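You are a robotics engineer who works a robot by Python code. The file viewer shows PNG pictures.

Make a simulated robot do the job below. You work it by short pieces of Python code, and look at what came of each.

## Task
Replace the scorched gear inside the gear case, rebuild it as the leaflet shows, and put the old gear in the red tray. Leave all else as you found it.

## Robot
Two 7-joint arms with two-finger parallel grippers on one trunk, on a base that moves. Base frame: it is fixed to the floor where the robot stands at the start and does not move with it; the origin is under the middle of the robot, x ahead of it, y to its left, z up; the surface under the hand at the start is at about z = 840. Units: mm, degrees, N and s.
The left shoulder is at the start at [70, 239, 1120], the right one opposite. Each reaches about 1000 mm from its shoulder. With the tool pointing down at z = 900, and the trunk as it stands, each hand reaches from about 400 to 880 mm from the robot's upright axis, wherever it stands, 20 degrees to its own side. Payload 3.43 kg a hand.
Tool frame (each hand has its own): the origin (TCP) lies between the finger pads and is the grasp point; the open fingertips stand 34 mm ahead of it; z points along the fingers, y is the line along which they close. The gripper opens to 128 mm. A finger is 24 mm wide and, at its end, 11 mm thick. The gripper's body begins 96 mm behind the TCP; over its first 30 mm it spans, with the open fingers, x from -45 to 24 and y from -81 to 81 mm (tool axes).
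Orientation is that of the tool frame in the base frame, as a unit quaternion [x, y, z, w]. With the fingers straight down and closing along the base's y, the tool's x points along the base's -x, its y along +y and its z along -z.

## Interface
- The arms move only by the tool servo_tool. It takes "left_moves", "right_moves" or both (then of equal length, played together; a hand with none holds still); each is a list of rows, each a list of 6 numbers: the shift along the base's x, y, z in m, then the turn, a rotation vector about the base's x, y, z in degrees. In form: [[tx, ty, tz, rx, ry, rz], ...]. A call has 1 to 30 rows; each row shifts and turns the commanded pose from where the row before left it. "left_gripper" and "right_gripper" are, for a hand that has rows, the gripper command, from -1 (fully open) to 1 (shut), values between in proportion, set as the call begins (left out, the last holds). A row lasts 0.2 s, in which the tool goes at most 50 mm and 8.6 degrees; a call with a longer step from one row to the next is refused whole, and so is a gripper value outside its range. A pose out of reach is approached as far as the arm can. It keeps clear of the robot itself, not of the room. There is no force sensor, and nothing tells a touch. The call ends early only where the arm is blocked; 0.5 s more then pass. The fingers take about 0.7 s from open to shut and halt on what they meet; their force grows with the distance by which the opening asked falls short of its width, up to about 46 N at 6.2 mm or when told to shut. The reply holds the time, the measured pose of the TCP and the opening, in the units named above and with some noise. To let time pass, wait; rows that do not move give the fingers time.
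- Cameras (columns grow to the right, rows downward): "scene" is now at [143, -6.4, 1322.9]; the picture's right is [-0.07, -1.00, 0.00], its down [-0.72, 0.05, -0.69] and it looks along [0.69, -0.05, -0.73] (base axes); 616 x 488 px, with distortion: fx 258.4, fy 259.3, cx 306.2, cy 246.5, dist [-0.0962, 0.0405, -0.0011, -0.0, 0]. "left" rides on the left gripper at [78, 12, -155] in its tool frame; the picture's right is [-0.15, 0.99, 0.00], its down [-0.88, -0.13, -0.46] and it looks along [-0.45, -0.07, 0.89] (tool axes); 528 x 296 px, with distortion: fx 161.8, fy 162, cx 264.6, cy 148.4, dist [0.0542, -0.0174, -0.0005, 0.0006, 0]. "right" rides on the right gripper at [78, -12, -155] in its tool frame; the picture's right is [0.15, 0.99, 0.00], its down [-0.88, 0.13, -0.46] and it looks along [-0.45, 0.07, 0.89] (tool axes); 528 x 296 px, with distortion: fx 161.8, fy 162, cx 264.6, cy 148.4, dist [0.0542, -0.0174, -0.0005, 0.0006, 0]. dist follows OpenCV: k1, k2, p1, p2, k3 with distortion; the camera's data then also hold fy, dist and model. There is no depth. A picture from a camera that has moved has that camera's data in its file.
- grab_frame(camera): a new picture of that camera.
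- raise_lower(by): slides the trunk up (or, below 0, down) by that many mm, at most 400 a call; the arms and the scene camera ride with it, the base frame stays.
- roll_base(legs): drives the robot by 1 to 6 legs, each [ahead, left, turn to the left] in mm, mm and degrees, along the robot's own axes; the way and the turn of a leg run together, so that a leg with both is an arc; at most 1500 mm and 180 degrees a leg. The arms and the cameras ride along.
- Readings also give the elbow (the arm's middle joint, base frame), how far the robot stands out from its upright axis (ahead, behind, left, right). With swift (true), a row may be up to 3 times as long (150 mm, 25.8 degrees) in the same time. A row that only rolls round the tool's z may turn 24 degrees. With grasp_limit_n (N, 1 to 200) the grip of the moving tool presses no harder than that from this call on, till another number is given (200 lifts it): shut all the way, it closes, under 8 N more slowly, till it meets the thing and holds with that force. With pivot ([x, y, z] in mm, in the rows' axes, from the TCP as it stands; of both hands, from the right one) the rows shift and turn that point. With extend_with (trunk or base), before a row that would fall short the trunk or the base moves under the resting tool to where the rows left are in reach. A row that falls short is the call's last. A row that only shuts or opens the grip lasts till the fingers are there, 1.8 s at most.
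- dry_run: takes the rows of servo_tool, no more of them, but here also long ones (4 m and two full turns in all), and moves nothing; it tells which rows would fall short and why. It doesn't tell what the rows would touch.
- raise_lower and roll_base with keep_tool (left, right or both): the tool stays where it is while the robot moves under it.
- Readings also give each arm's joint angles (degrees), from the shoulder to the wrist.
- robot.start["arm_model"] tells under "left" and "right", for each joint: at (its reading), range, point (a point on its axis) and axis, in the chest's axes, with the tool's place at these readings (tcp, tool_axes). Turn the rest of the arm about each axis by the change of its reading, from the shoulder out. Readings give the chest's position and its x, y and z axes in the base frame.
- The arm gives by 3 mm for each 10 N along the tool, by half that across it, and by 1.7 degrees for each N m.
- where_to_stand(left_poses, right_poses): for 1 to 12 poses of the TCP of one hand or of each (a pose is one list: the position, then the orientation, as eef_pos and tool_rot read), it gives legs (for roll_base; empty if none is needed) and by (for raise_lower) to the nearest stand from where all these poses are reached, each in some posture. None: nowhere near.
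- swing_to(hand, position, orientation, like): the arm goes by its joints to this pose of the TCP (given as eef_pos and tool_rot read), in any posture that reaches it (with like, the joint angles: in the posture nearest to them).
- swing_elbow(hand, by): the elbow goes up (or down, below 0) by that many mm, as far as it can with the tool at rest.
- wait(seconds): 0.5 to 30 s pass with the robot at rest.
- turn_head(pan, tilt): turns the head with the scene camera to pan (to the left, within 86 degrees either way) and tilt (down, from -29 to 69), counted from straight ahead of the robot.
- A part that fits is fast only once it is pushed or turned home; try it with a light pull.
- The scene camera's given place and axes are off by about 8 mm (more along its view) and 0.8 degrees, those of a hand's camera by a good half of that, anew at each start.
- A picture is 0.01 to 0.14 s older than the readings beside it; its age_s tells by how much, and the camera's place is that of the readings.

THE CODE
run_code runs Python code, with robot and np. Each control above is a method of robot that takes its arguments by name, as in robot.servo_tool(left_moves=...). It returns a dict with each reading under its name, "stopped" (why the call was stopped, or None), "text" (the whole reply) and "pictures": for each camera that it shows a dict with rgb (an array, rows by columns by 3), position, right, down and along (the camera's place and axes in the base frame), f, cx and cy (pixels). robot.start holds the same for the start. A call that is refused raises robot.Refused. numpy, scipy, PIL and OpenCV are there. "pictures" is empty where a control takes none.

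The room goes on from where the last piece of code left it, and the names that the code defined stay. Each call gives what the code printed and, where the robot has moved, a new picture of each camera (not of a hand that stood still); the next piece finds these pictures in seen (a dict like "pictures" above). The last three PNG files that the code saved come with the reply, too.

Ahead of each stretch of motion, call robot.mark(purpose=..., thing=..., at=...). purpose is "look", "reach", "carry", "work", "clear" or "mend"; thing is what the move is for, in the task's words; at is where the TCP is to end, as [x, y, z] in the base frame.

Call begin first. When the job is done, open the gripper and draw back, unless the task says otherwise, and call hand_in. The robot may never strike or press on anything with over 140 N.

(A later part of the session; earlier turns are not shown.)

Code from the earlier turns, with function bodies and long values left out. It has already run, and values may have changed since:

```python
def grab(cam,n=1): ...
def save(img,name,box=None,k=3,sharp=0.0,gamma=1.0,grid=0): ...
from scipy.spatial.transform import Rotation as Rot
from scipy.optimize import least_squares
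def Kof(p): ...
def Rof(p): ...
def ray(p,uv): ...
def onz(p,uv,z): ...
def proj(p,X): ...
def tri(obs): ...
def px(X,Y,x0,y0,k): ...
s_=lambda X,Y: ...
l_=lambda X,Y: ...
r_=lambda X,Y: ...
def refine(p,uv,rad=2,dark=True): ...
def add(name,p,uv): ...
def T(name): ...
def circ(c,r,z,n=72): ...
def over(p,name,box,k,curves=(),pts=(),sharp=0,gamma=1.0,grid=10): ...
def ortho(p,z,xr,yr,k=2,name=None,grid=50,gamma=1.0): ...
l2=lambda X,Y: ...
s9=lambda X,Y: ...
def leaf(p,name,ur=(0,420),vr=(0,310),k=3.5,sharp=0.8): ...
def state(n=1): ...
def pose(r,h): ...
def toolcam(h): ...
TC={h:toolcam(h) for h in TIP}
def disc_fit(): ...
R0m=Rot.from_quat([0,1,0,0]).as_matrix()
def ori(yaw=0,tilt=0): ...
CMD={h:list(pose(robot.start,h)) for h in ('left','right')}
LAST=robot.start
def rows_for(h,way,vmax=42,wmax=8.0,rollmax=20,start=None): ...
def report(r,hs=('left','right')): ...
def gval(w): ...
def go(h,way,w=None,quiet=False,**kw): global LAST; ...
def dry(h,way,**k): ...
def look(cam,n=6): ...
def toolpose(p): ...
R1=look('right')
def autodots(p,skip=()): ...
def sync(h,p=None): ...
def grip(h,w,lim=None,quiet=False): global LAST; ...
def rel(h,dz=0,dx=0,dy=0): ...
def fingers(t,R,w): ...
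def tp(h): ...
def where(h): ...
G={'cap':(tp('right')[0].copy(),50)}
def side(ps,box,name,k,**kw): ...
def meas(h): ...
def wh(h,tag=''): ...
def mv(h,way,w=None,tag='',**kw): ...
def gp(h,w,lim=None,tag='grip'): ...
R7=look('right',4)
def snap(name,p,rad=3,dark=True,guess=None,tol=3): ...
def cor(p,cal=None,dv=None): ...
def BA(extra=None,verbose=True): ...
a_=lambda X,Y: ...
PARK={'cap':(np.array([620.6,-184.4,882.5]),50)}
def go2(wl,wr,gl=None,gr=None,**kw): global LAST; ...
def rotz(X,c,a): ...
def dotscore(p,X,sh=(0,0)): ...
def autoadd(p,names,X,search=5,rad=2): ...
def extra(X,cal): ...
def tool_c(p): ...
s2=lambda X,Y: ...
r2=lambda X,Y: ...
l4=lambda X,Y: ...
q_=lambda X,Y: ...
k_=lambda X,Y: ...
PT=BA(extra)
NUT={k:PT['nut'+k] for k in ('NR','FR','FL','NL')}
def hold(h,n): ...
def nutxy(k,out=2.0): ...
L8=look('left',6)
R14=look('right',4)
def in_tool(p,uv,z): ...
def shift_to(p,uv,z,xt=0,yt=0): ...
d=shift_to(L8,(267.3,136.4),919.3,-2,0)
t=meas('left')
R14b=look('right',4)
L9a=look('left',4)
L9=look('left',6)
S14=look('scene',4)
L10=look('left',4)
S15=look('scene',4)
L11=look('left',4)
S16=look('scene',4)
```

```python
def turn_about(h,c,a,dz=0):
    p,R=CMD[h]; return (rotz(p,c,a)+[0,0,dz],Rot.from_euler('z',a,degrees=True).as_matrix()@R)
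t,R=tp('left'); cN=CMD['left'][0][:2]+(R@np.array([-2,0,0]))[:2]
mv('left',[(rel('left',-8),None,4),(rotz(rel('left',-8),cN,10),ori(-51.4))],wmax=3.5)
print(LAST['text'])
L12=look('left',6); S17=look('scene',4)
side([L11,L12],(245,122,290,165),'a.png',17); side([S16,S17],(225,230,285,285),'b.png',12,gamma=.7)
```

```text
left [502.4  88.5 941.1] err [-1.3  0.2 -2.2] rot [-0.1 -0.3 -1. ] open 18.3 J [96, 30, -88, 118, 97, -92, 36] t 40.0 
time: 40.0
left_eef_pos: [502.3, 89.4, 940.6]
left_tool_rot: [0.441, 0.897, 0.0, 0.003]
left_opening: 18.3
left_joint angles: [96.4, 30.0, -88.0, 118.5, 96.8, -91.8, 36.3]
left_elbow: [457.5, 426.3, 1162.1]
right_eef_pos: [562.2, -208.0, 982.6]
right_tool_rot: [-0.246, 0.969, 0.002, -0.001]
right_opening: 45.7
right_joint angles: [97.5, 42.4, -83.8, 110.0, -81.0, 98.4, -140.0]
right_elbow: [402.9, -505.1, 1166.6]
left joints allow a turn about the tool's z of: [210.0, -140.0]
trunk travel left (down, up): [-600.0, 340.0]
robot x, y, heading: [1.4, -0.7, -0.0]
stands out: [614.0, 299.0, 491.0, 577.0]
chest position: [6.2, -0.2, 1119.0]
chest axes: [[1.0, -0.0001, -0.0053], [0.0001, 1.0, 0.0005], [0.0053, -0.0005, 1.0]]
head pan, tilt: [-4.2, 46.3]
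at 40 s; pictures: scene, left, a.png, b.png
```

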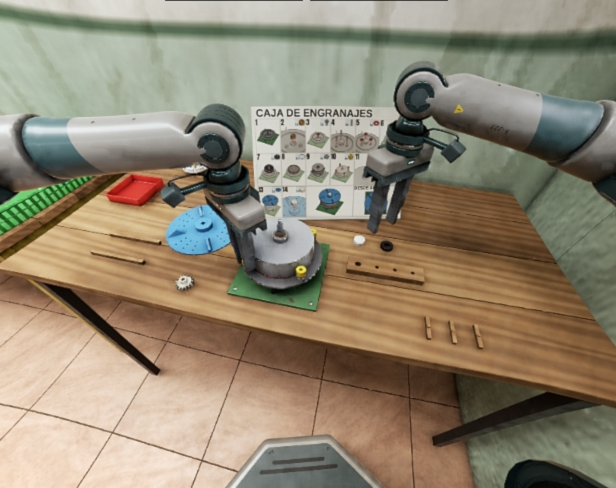

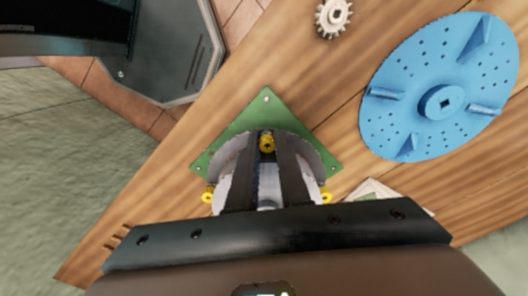

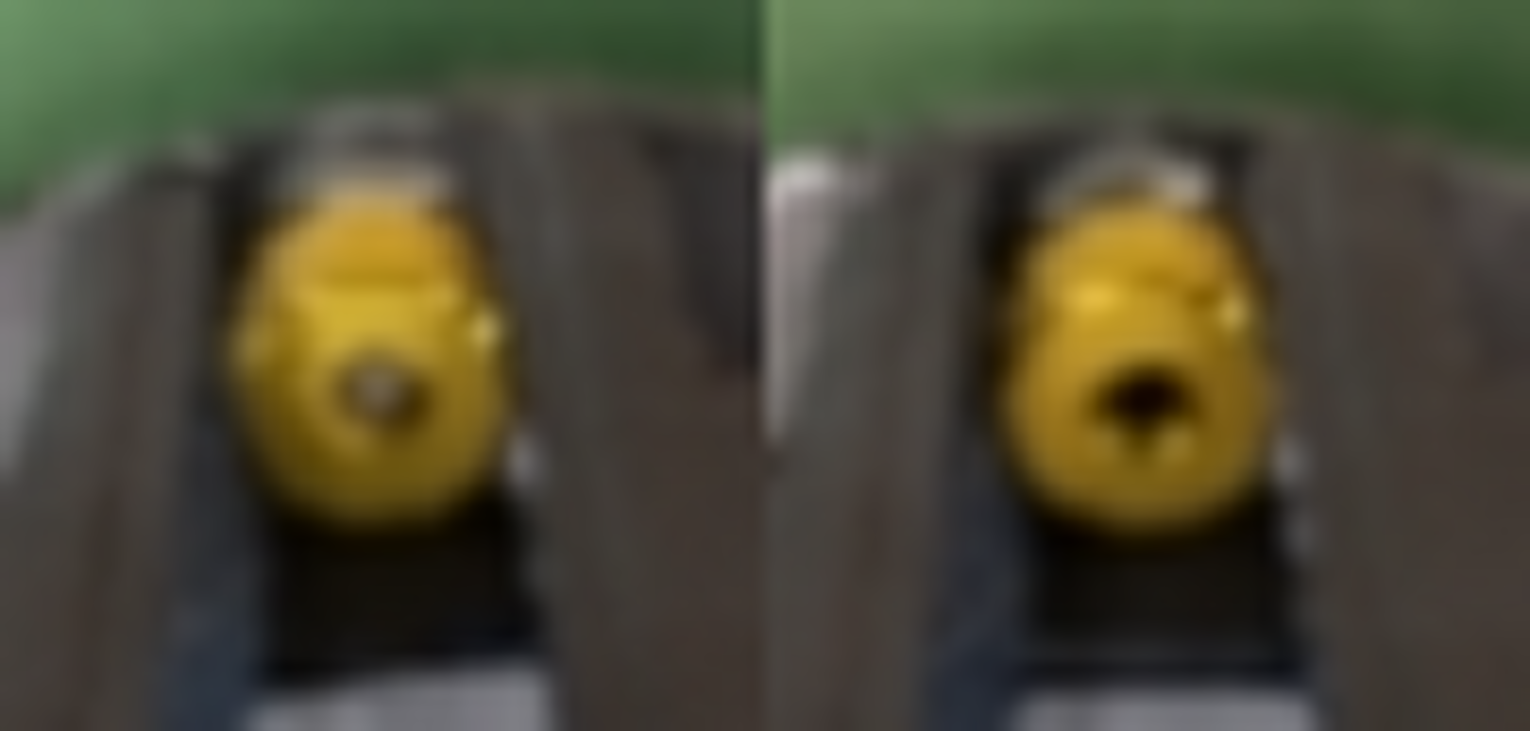

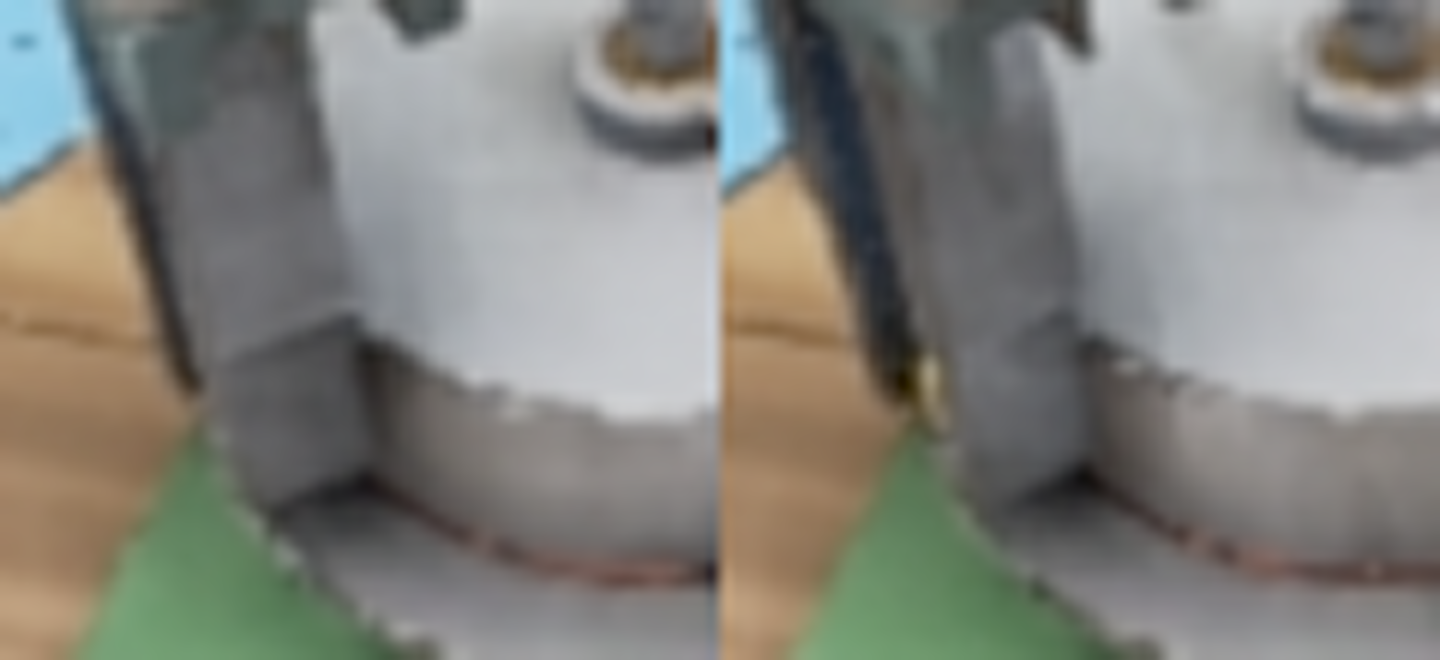

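```python
mv('left',[(rotz(CMD['left'][0],cN,-7),ori(-58.4))],wmax=3.5); where('left')
L13=look('left',6); S18=look('scene',4)
side([L12,L13],(245,122,290,165),'a.png',17)
```

```text
left [501.8  89.1 940.8] err [-2.1  0.6 -2.5] rot [-0.1 -0.2  0.2] open 18.2 J [96, 30, -88, 118, 97, -92, 30] t 40.7 
left cam-pose [500.94  88.52 941.02] err [-2.97  0.09 -2.31] rot [-0.13 -0.11  0.15] open 18.2 t 40.7
at 41 s; pictures: scene, left, a.png
```

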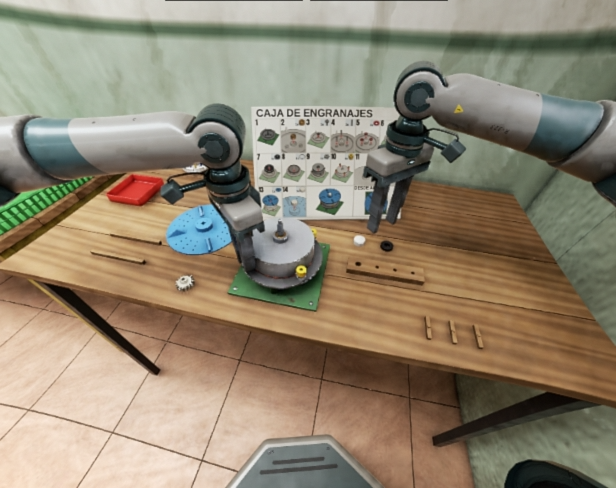

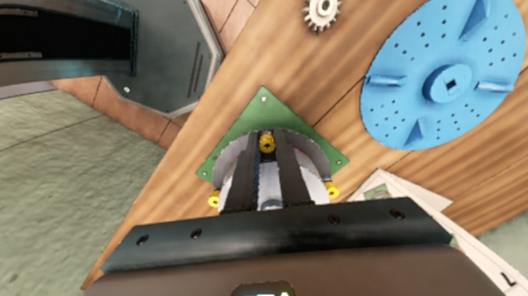

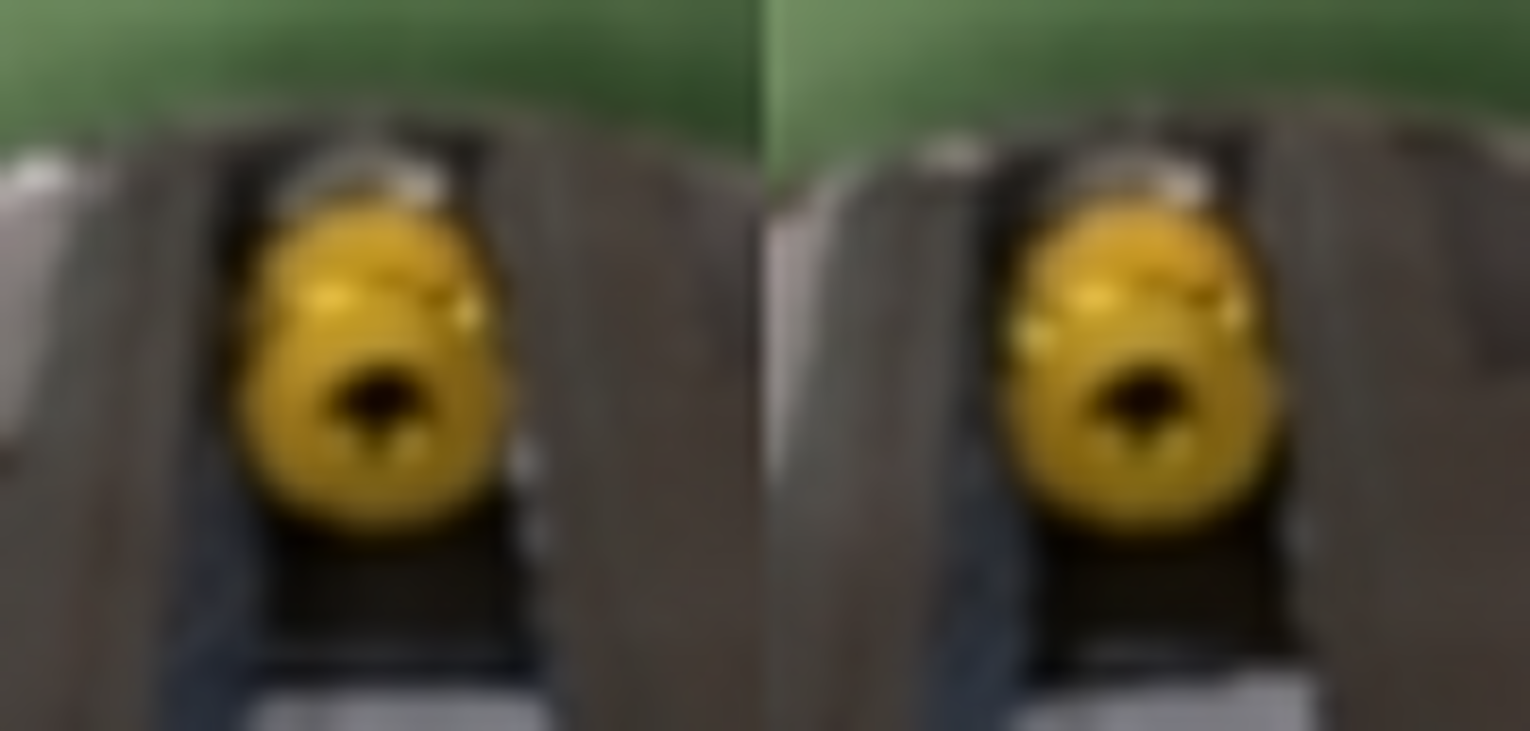

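```python
mv('left',[(rotz(rel('left',4),cN,-3),ori(-61.4)),(rotz(rel('left',13.5),cN,-3),None,2)],wmax=3.5); where('left')
L14=look('left',6); S19=look('scene',4)
side([L13,L14],(245,122,290,165),'a.png',17); side([S18,S19],(225,230,285,285),'b.png',12,gamma=.7)
```

```text
left [502.2  89.2 944.3] err [ -1.8   0.7 -12.5] rot [-0.2  0.1  0.1] open 18.3 J [96, 30, -87, 118, 98, -93, 27] t 42.3 
left cam-pose [501.33  89.16 945.56] err [ -2.68   0.68 -11.27] rot [-0.03  0.17 -0.1 ] open 18.3 t 42.3
at 42 s; pictures: scene, left, a.png, b.png
```

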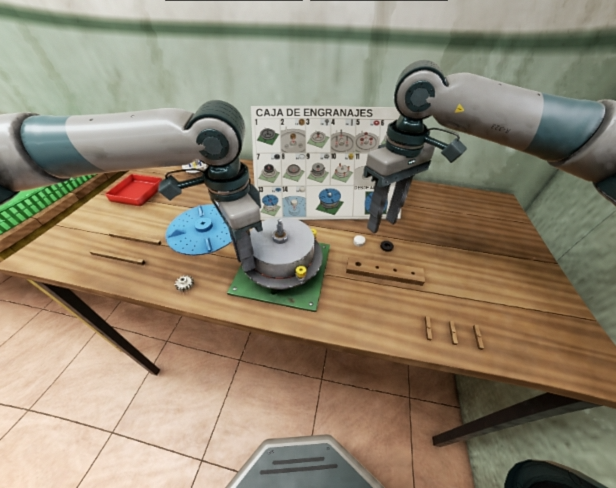

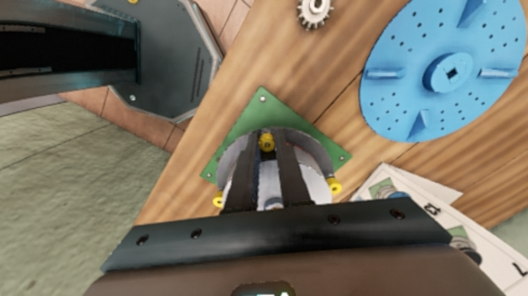

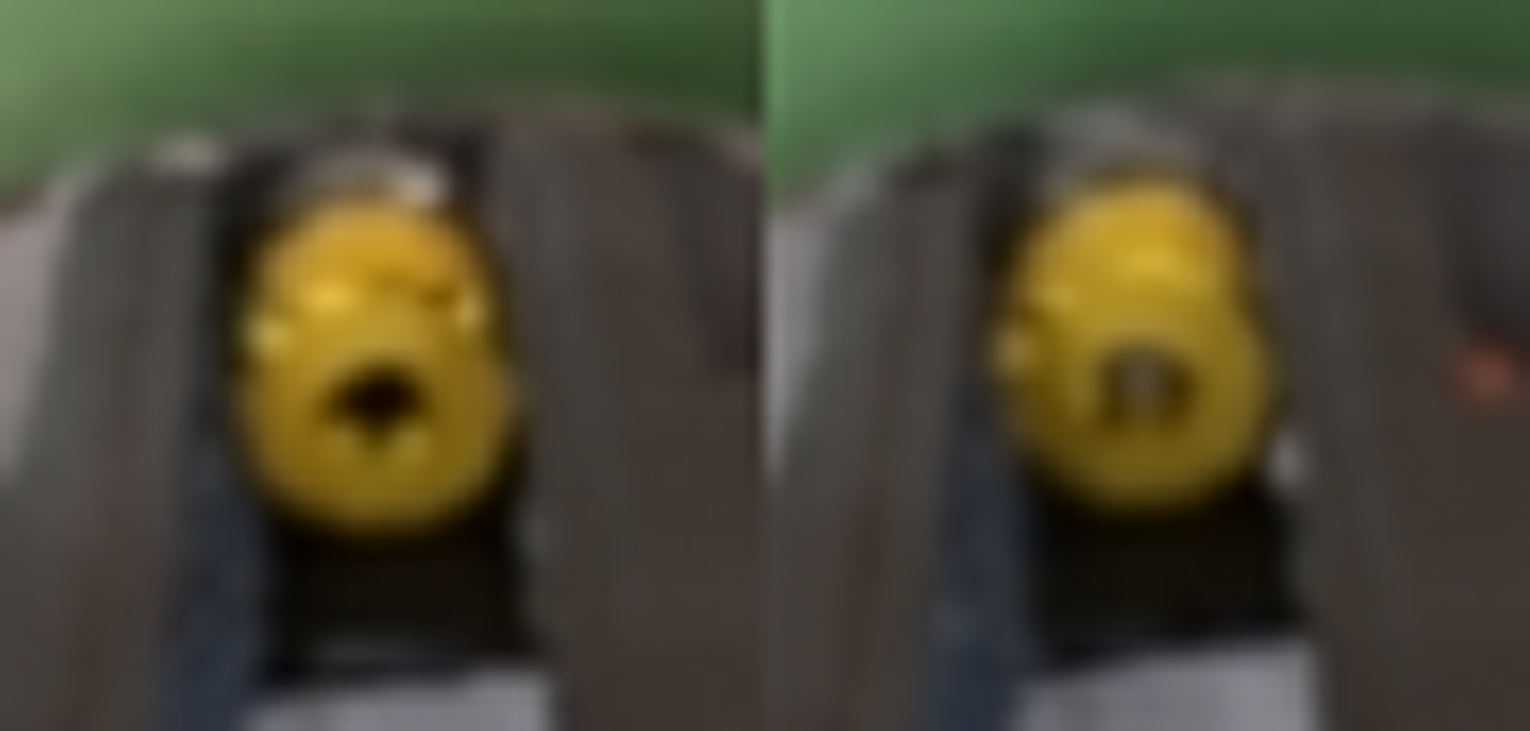

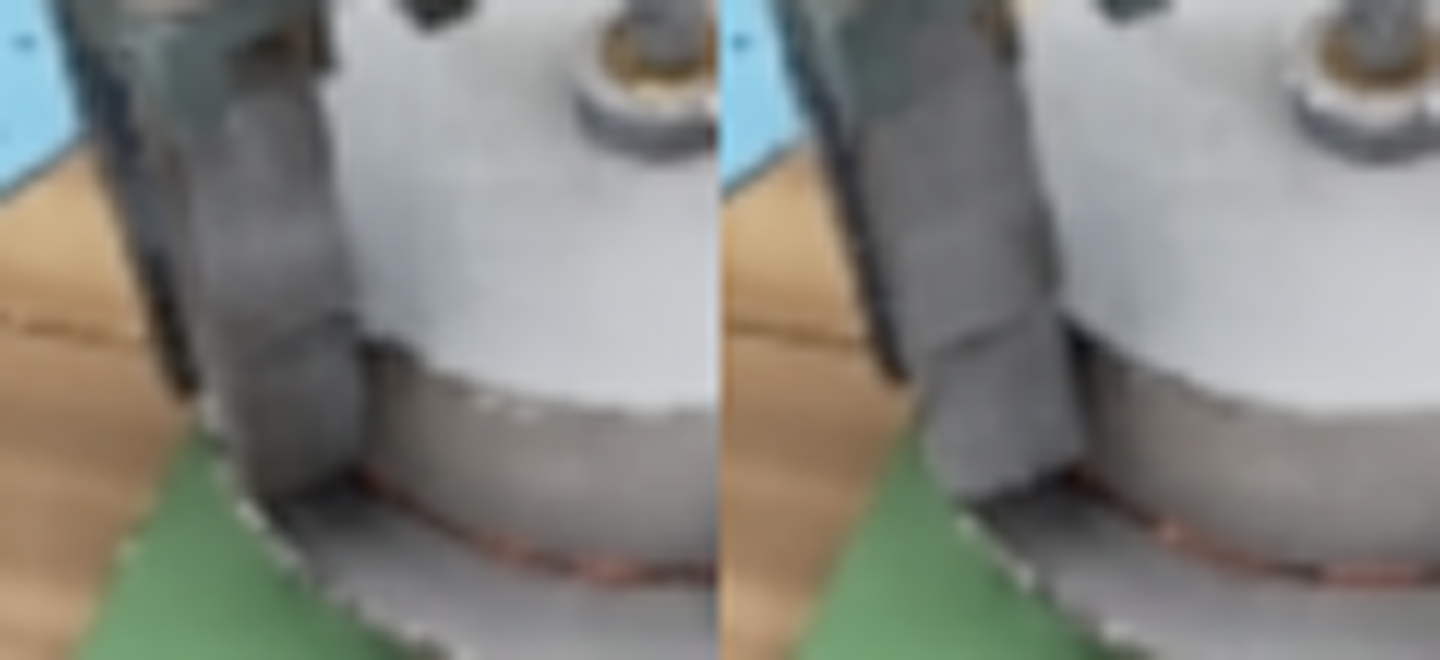

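```python
mv('left',[(rel('left',-14.5),None,5)])
def on_tool_plane(h,uv,x):
    o,d=ray(cor(TC[h]),uv); return o+d*(x-o[0])/d[0]
for X,Y in [(762,632),(825,632),(845,680),(872,752),(920,762),(1010,900),(1100,1060)]:
    print(on_tool_plane('right',q_(X,Y),12),on_tool_plane('right',q_(X,Y),11))
for X,Y in [(447,580),(385,572),(350,620),(328,678),(285,682),(190,850),(85,1030)]:
    print(on_tool_plane('right',q_(X,Y),12))
L15=look('left',8)
save(L15,'a.png',(215,115,325,215),12,grid=10,gamma=.6)
save(R7,'b.png',(435,185,490,230),20,sharp=.5)
save(np.rot90(R1['rgb'][92:120,0:26],1).copy(),'c.png',None,30,sharp=.3)
```

```text
left [502.2  89.2 944.4] err [-1.8  0.8  2.1] rot [-0.2 -0.   0.1] open 18.2 J [96, 30, -87, 118, 97, -93, 27] t 43.1 
[12.   24.38 31.69] [11.   24.93 34.58]
[12.   35.11 35.99] [11.   35.82 38.95]
[12.   34.87 16.01] [11.   35.58 18.65]
[12.   34.14 -8.42] [11.   34.84 -6.14]
[12.   40.23 -9.48] [11.   41.02 -7.22]
[ 12.    42.52 -42.03] [ 11.    43.34 -40.26]
[ 12.    42.88 -68.18] [ 11.    43.71 -66.8 ]
[ 12.   -25.14  34.48]
[ 12.   -34.64  33.91]
[ 12.   -36.31  11.7 ]
[ 12.   -35.58  -9.03]
[ 12.   -40.24 -12.04]
[ 12.   -40.43 -53.06]
[ 12.   -40.71 -80.11]
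at 43 s; pictures: scene, a.png, b.png, c.png
```

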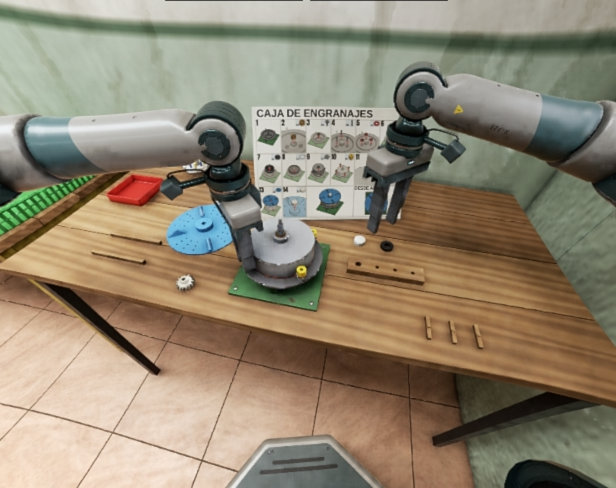

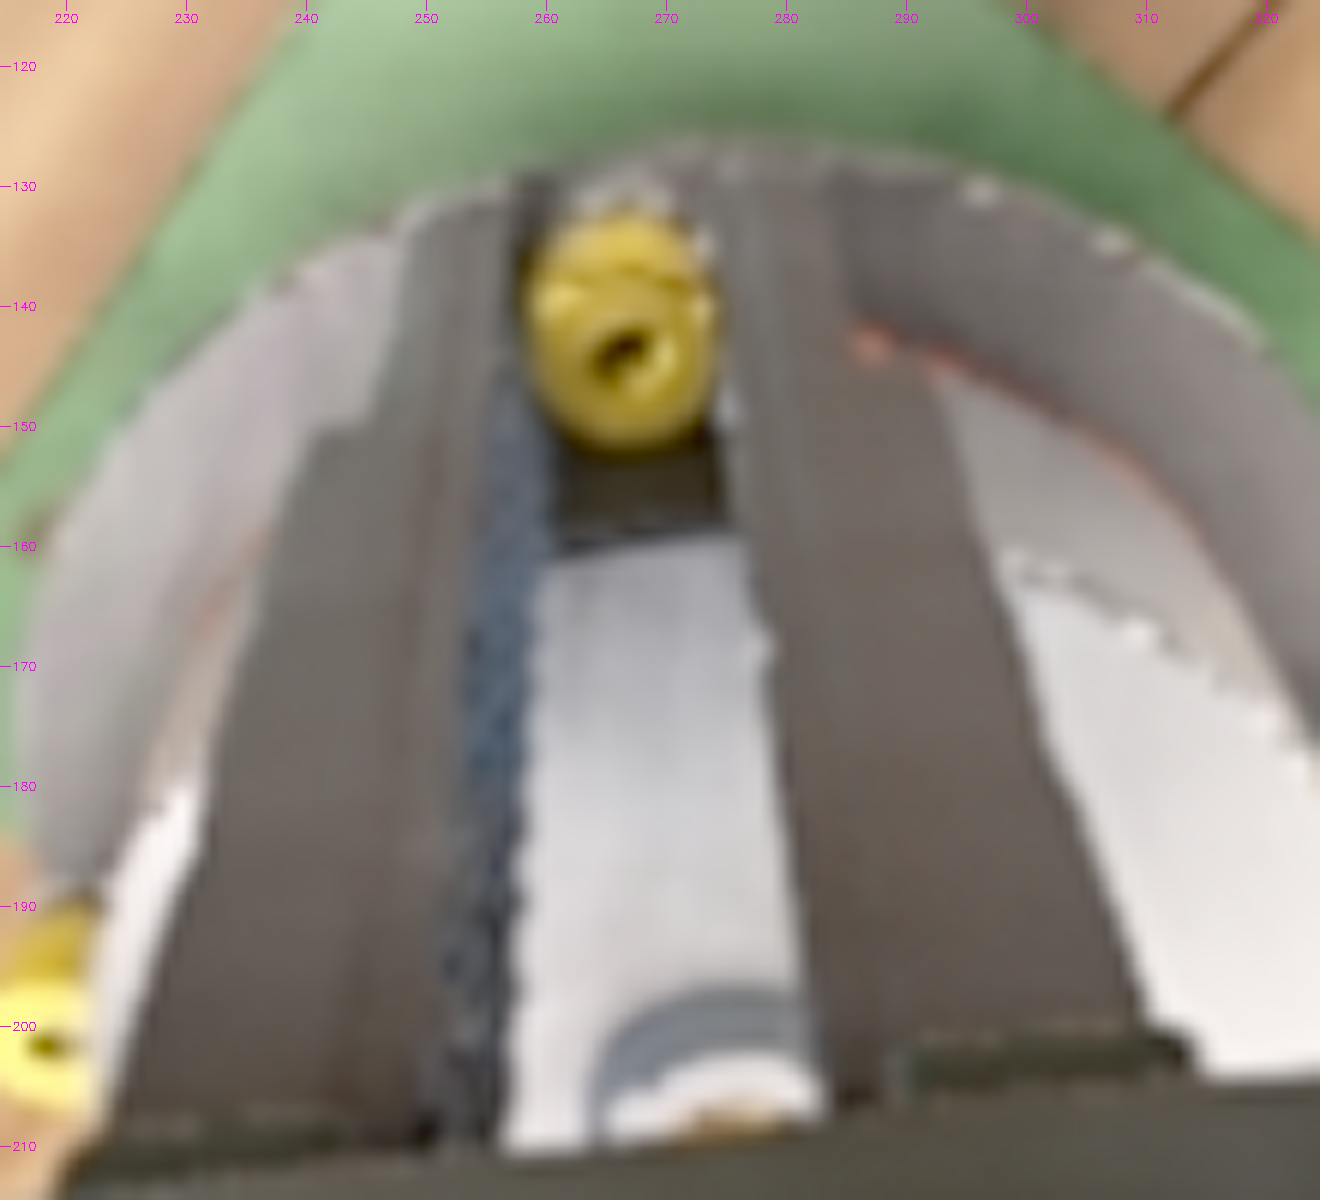

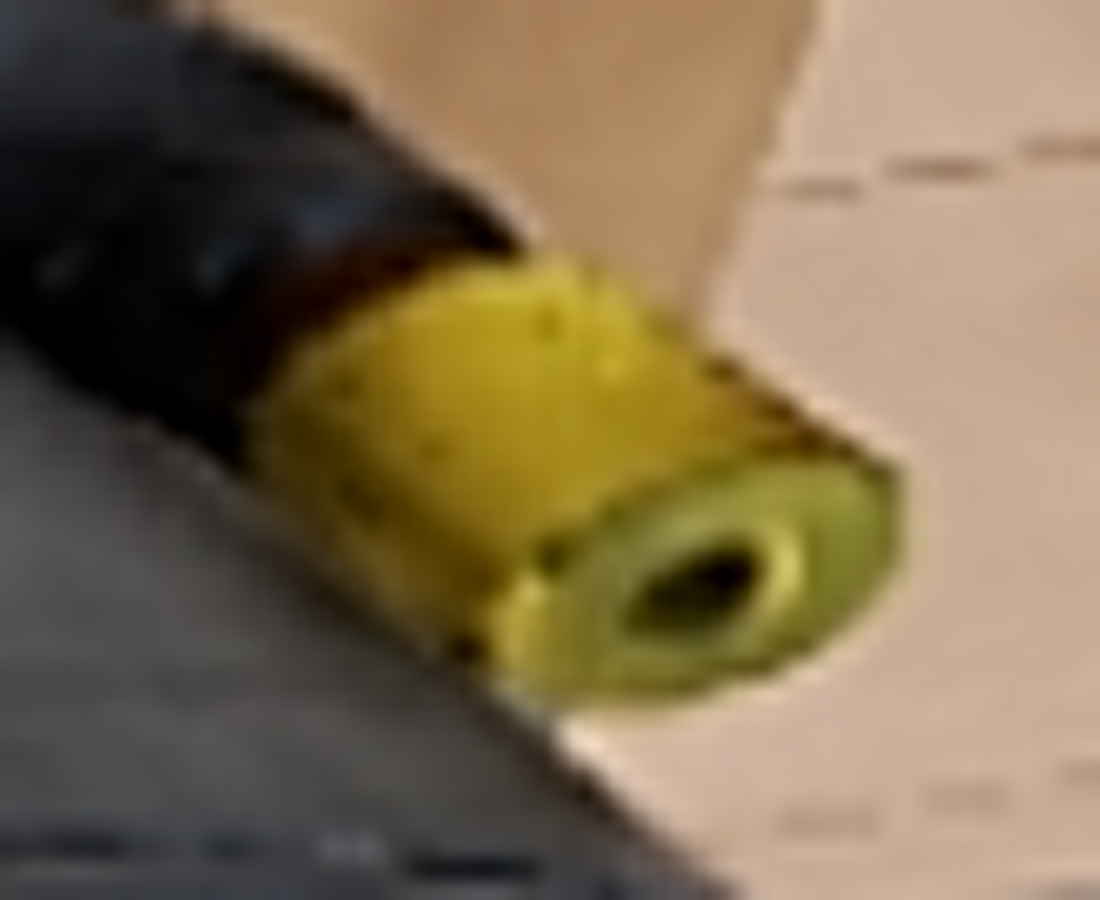

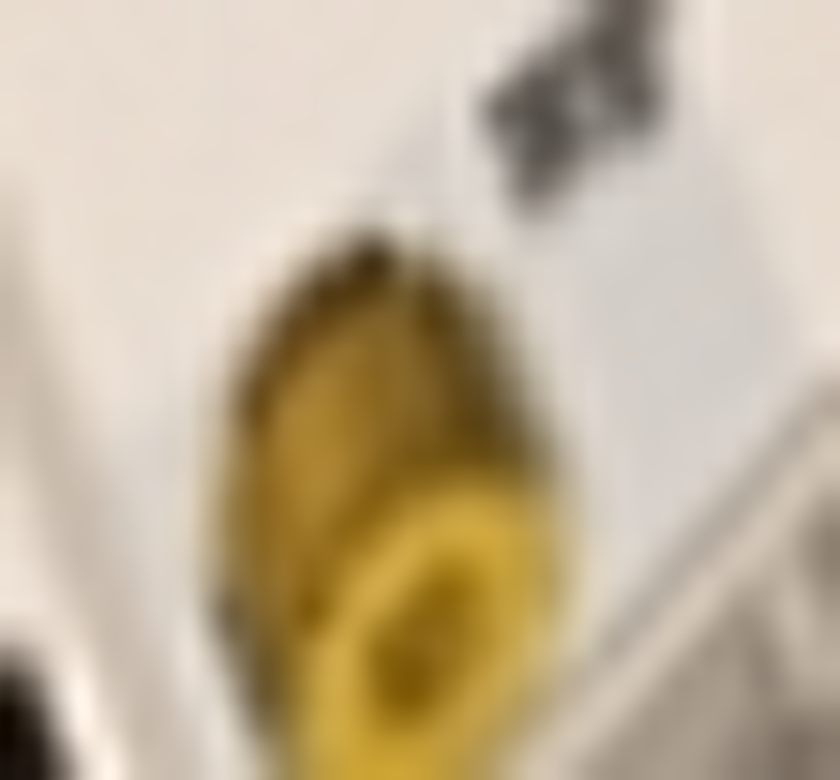

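```python
q,X,t,R=in_tool(L15,(266.5,144.0),919.3); print(q,X)
cN=CMD['left'][0][:2]+(R@np.array([q[0],0,0]))[:2]   # nut axis in the commanded frame
def at_nut(c,yaw,z,xt=-7.0):
    Rr=ori(yaw); return (np.array([c[0],c[1],z])-Rr@np.array([xt,0,0]),Rr)
z0=939.5; y0=-61.2
robot.mark(purpose='work',thing='near-left yellow nut',at=[500,93,942])
gp('left',25)
mv('left',[at_nut(cN,y0,z0),at_nut(cN,y0-18,z0)])
La=look('left',4)
gp('left',0)
Lb=look('left',4)
mv('left',[at_nut(cN,y0-6,z0)],wmax=4); where('left')
Lc=look('left',4)
side([La,Lb,Lc],(235,115,300,185),'a.png',8,gamma=.7)
```

```text
[-2.49 -0.14 26.38] [502.36  86.93 919.3 ]
grip left [504.1  87.1 947.4] err [ 0.1 -1.4  5.1] rot [-0.3  0.   0.1] open 25.5 J [96, 30, -87, 118, 97, -93, 27] t 43.7 
 left [503.1  92.2 940. ] err [-0.8 -0.9  0.5] rot [ 0.1  0.2 -0.2] open 25.4 J [95, 30, -87, 118, 96, -93, 9] t 45.0 
grip left [501.7  92.6 940.8] err [-2.2 -0.6  1.3] rot [-0.1 -0.1 -0.2] open 17.7 J [95, 30, -87, 118, 96, -93, 9] t 45.5 
 left [501.4  92.  940.9] err [-1.1 -0.8  1.4] rot [-0.1 -0.2 -0.1] open 17.7 J [95, 30, -87, 119, 96, -92, 21] t 46.6 
left cam-pose [501.13  91.06 942.25] err [-1.35 -1.69  2.75] rot [-0.   -0.15  0.05] open 17.7 t 46.6
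at 47 s; pictures: scene, left, a.png
```

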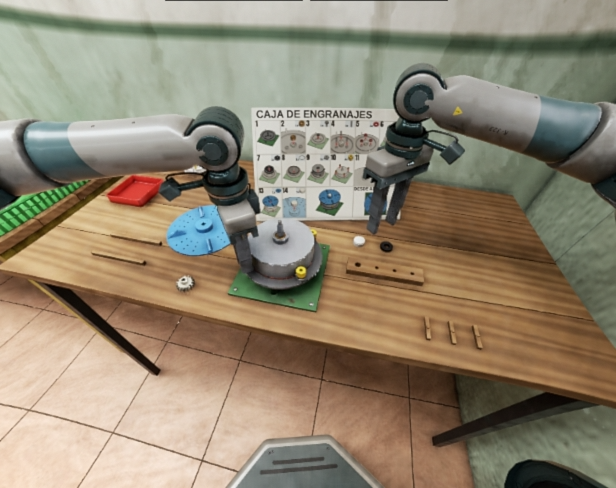

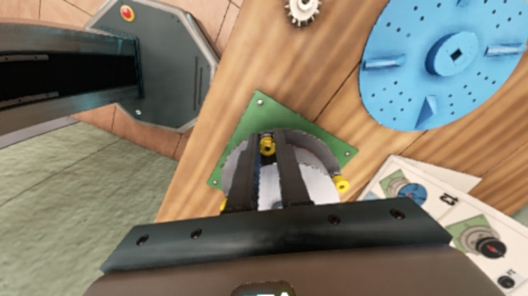

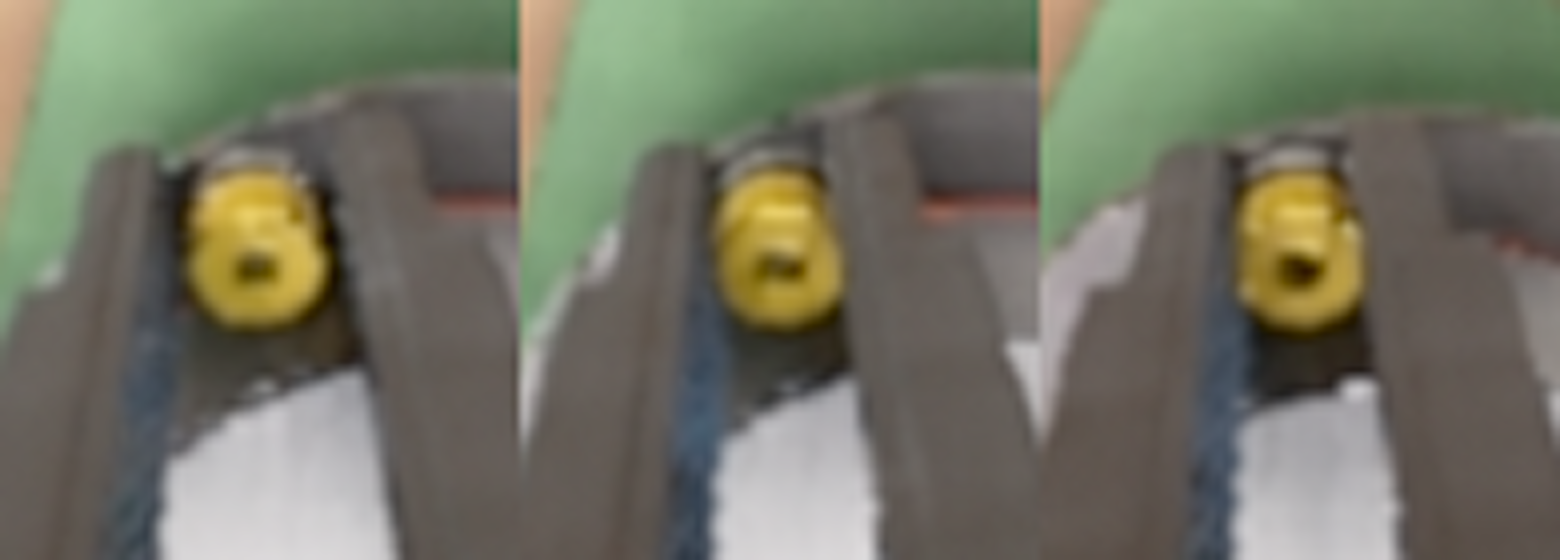

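```python
mv('left',[at_nut(cN,y0+16,z0+2)],wmax=6); where('left')
Ld=look('left',4)
side([Lb,Lc,Ld],(235,115,300,185),'a.png',8,gamma=.7)
```

```text
left [499.9  90.6 940.8] err [-0.4 -0.6 -0.7] rot [ 0.   0.  -0.1] open 17.7 J [96, 30, -88, 119, 97, -92, 44] t 47.9 
left cam-pose [499.75  89.97 941.34] err [-0.51 -1.29 -0.16] rot [ 0.01 -0.07 -0.08] open 17.7 t 47.9
at 48 s; pictures: scene, left, a.png
```

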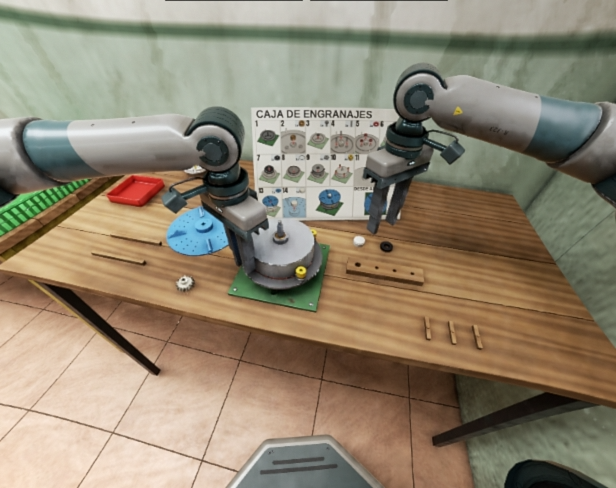

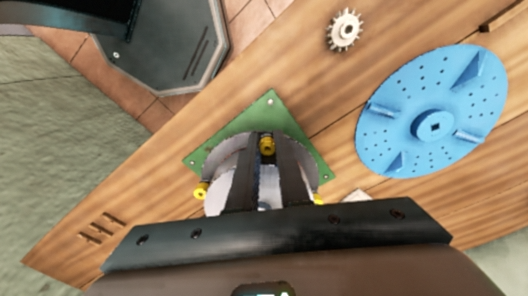

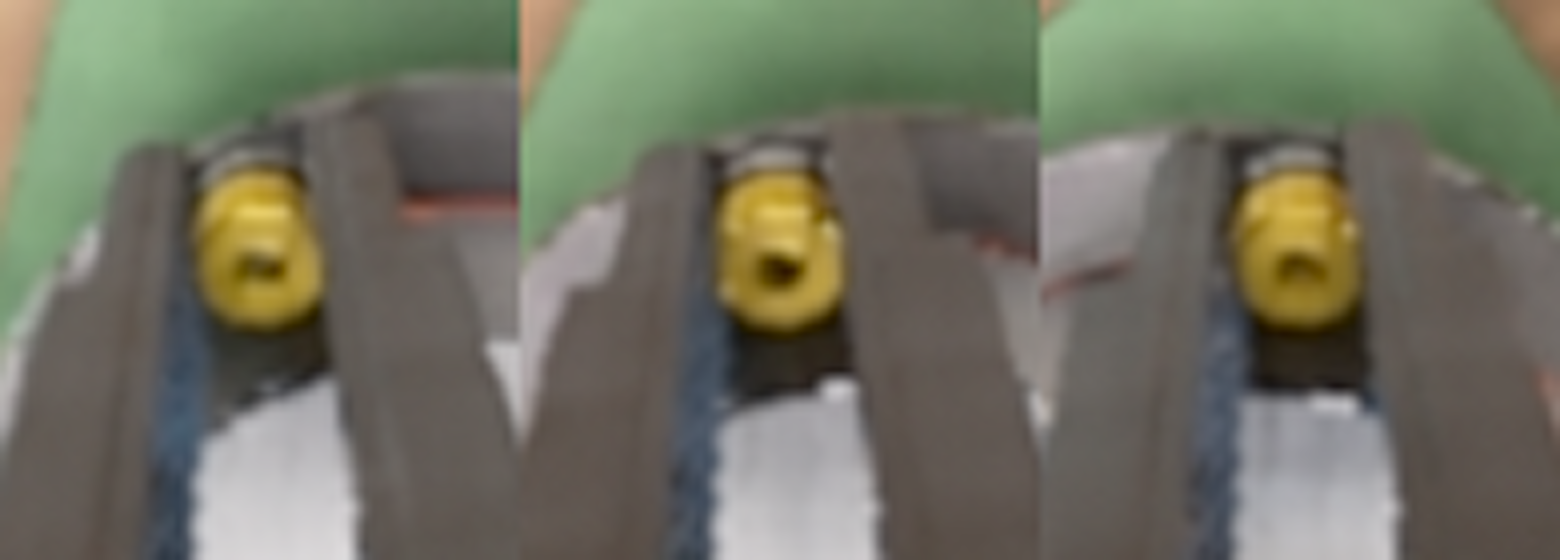

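```python
def arc(c,ya,yb,za,zb,xt=-7.0,step=8.0):
    n=max(1,int(np.ceil(abs(yb-ya)/step)))
    return [at_nut(c,ya+(yb-ya)*i/n,za+(zb-za)*i/n,xt) for i in range(1,n+1)]
def yaw_of(h): 
    R=CMD[h][1]@R0m.T; return np.degrees(np.arctan2(R[1,0],R[0,0]))
HIST=[]
def stroke(h,c,y0,z,amp=20,sgn=1,lift=2.5,xt=-7.0,w=25,pic=True):
    go(h,hold(h,1)+arc(c,yaw_of(h),y0-sgn*amp,CMD[h][0][2],z,xt,8.4),w=w,quiet=True,wmax=8.5)
    t0=meas(h); p=look(h,3) if pic else None
    go(h,hold(h,2)+arc(c,y0-sgn*amp,y0+sgn*amp,z,z+lift,xt,8.4),w=0,quiet=True,wmax=8.5)
    t1=wh(h,'z0 %.1f'%t0[2]); HIST.append(p); return t1
for i in range(3): stroke('left',cN,y0,z0,18)
side([La]+HIST,(245,120,290,170),'a.png',8,gamma=.7)
```

```text
z0 942.3 left [499.1  90.8 941.3] err [-1.  -0.3 -0.7] rot [ 0.1 -0.  -0.1] open 18.3 J [97, 30, -88, 119, 98, -92, 45] t 51.9 
z0 941.4 left [500.   90.7 942.4] err [-0.1 -0.4  0.4] rot [0.1 0.1 0. ] open 18.0 J [97, 30, -88, 119, 97, -92, 46] t 55.9 
z0 940.8 left [498.8  91.7 941.7] err [-1.3  0.6 -0.3] rot [ 0.1  0.1 -0.2] open 18.0 J [97, 30, -89, 119, 98, -91, 45] t 59.9
at 60 s; pictures: scene, a.png
```

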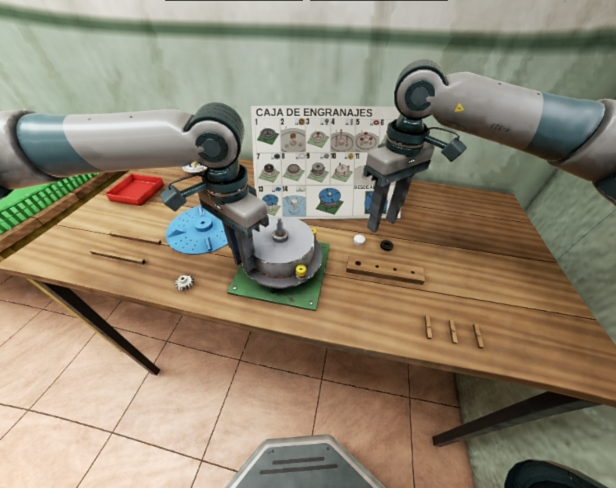

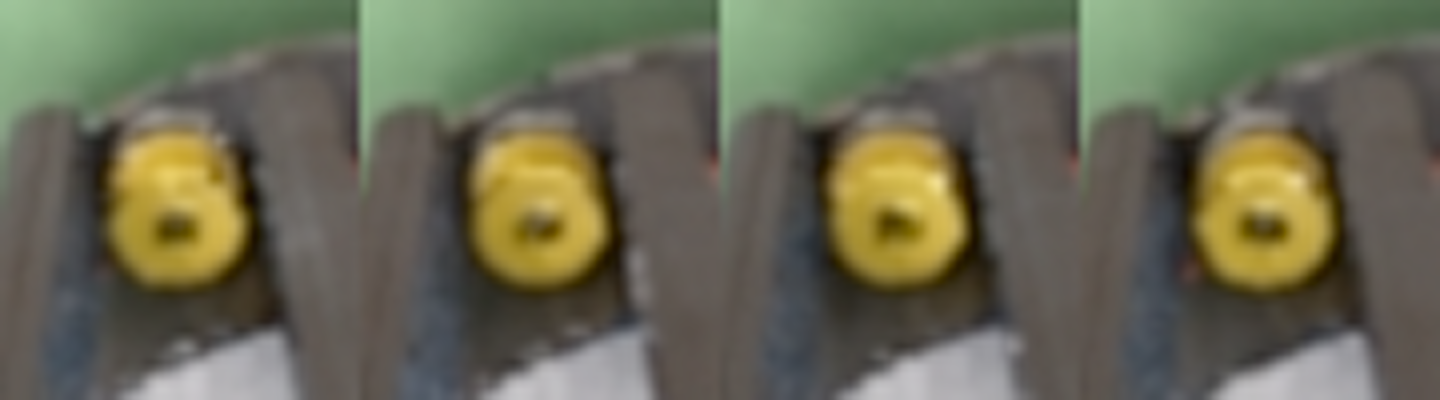

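```python
mv('left',[(rel('left',4),None,2)])
def yellow_stats(p,box):
    im=p['f32'][box[1]:box[3],box[0]:box[2]]; y=np.clip((im[...,0]+im[...,1])/2-im[...,2]-20,0,None)/(im.mean(2)+20)
    y=np.clip(y/np.percentile(y,85),0,1); y[(im[...,1]>im[...,0]+5)]=0
    yy,xx=np.mgrid[box[1]:box[3],box[0]:box[2]]; return np.array([(y*xx).sum()/y.sum(),(y*yy).sum()/y.sum(),y.sum()])
def pnp(p,names=None,tol=2.5,verbose=True,prior=1.0):
    """refine the view's dv from fixed landmarks"""
    X=[];U=[];nm=[]
    for n in names or LM:
        uv=proj(cor(p,dv=np.zeros(6)),PT[n])[0]
        if not(6<uv[0]<p['rgb'].shape[1]-7 and 6<uv[1]<p['rgb'].shape[0]-7): continue
        dark,rad=LM[n]; u2=refine(p,refine(p,uv,rad,dark),rad,dark)
        if np.linalg.norm(u2-uv)<tol: X.append(PT[n]);U.append(u2);nm.append(n)
    sg=np.array([.7,.7,.7,.1,.1,.1])*prior
    o=least_squares(lambda d:np.r_[((proj(cor(p,dv=d),X)-U)/0.25).ravel(),d/sg],np.zeros(6),loss='soft_l1',f_scale=2) if X else None
    if o is not None:
        p['dv']=o.x
        if verbose: print(nm,'dv',o.x,'res',np.abs(o.fun[:-6]).max()*0.25)
LM={'sNL':(False,3),'sNR':(False,3),'sFL':(False,3),'sFR':(False,3),'h0':(True,5),'h1':(True,4),'h2':(True,4),'h3':(True,4),'gear':(True,3)}
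for p in [La]+HIST:
    s=yellow_stats(p,(255,133,280,160)); a=refine(p,proj(cor(p),PT['sNL'])[0],3,False); a=refine(p,a,3,False)
    b=refine(p,refine(p,proj(cor(p),PT['sNR'])[0],3,False),3,False)
    print(s,a,b,s[:2]-a)
```

```text
left [498.8  91.6 941.8] err [-1.3  0.5 -4.2] rot [ 0.1  0.1 -0.1] open 18.0 J [97, 30, -89, 119, 98, -91, 45] t 60.5 
[266.6  145.79 259.16] [254.01 103.13] [223.79 185.31] [12.59 42.66]
[266.89 145.8  253.95] [254.3  103.39] [224.02 185.36] [12.59 42.41]
[266.59 145.68 254.54] [253.77 103.25] [223.8  185.34] [12.82 42.43]
[267.5  146.17 262.62] [254.44 103.21] [223.74 184.93] [13.05 42.97]
at 61 s; pictures: scene
```

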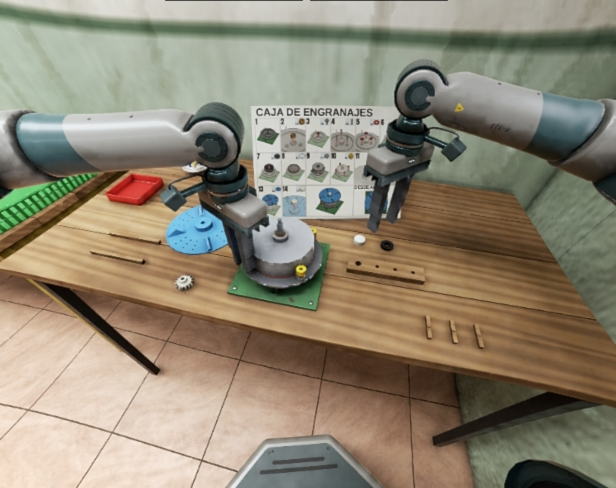

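```python
for i in range(6):
    t1=stroke('left',cN,y0,z0,20,lift=4)
    if t1[2]>944.5: break
for p in [La]+HIST[:3]:
    s=yellow_stats(p,(255,133,280,160)); pnp(p,['sNL','sNR','sFL','gear'],verbose=False); t,R=tool_c(p); o,d=ray(cor(p),s[:2]); 
    k=((NUT['NL'][:2]-o[:2])@d[:2])/(d[:2]@d[:2]); print(s,(o+k*d))
for p in HIST[3:]:
    s=yellow_stats(p,(255,133,280,160)); pnp(p,['sNL','sNR','sFL','gear'],verbose=False); t,R=tool_c(p); o,d=ray(cor(p),s[:2]); 
    k=((NUT['NL'][:2]-o[:2])@d[:2])/(d[:2]@d[:2]); print(s,(o+k*d))
side([La]+HIST[3::2]+[HIST[-1]],(247,122,287,168),'a.png',8,gamma=.7)
```

```text
z0 941.4 left [498.8  91.6 940.5] err [-1.1  0.7 -3. ] rot [ 0.2 -0.1 -0. ] open 17.2 J [96, 30, -88, 119, 97, -92, 48] t 64.6 
z0 940.5 left [499.4  90.5 940.5] err [-0.5 -0.4 -3. ] rot [-0.3  0.2 -0.2] open 17.0 J [97, 30, -88, 119, 97, -91, 47] t 68.7 
z0 941.2 left [498.6  91.  942.2] err [-1.4  0.1 -1.3] rot [ 0.1  0.1 -0. ] open 17.6 J [97, 30, -88, 119, 97, -92, 48] t 72.6 
z0 941.6 left [499.3  90.5 941.6] err [-0.6 -0.4 -1.9] rot [ 0.   0.1 -0.1] open 17.7 J [96, 30, -88, 119, 97, -92, 47] t 76.9 
z0 941.3 left [499.3  90.4 940.4] err [-0.6 -0.5 -3.1] rot [-0.1  0.  -0. ] open 18.0 J [97, 30, -88, 119, 97, -92, 48] t 80.9 
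z0 939.9 left [498.9  91.6 939.6] err [-1.   0.7 -3.9] rot [-0.1  0.1  0.1] open 18.2 J [97, 30, -88, 119, 97, -91, 48] t 84.9 
[266.6  145.79 259.16] [503.25  87.41 916.37]
[266.89 145.8  253.95] [503.11  87.4  916.01]
[266.59 145.68 254.54] [503.21  87.41 916.36]
[267.5  146.17 262.62] [503.39  87.42 917.34]
[267.1  145.95 261.51] [503.09  87.41 914.5 ]
[266.67 147.02 257.61] [502.75  87.39 916.82]
[266.53 146.22 251.56] [502.87  87.4  915.62]
[266.42 145.89 263.46] [503.07  87.41 914.41]
[267.48 146.75 267.71] [503.24  87.41 916.83]
[267.24 146.27 266.19] [503.22  87.41 914.34]
at 85 s; pictures: scene, a.png
```

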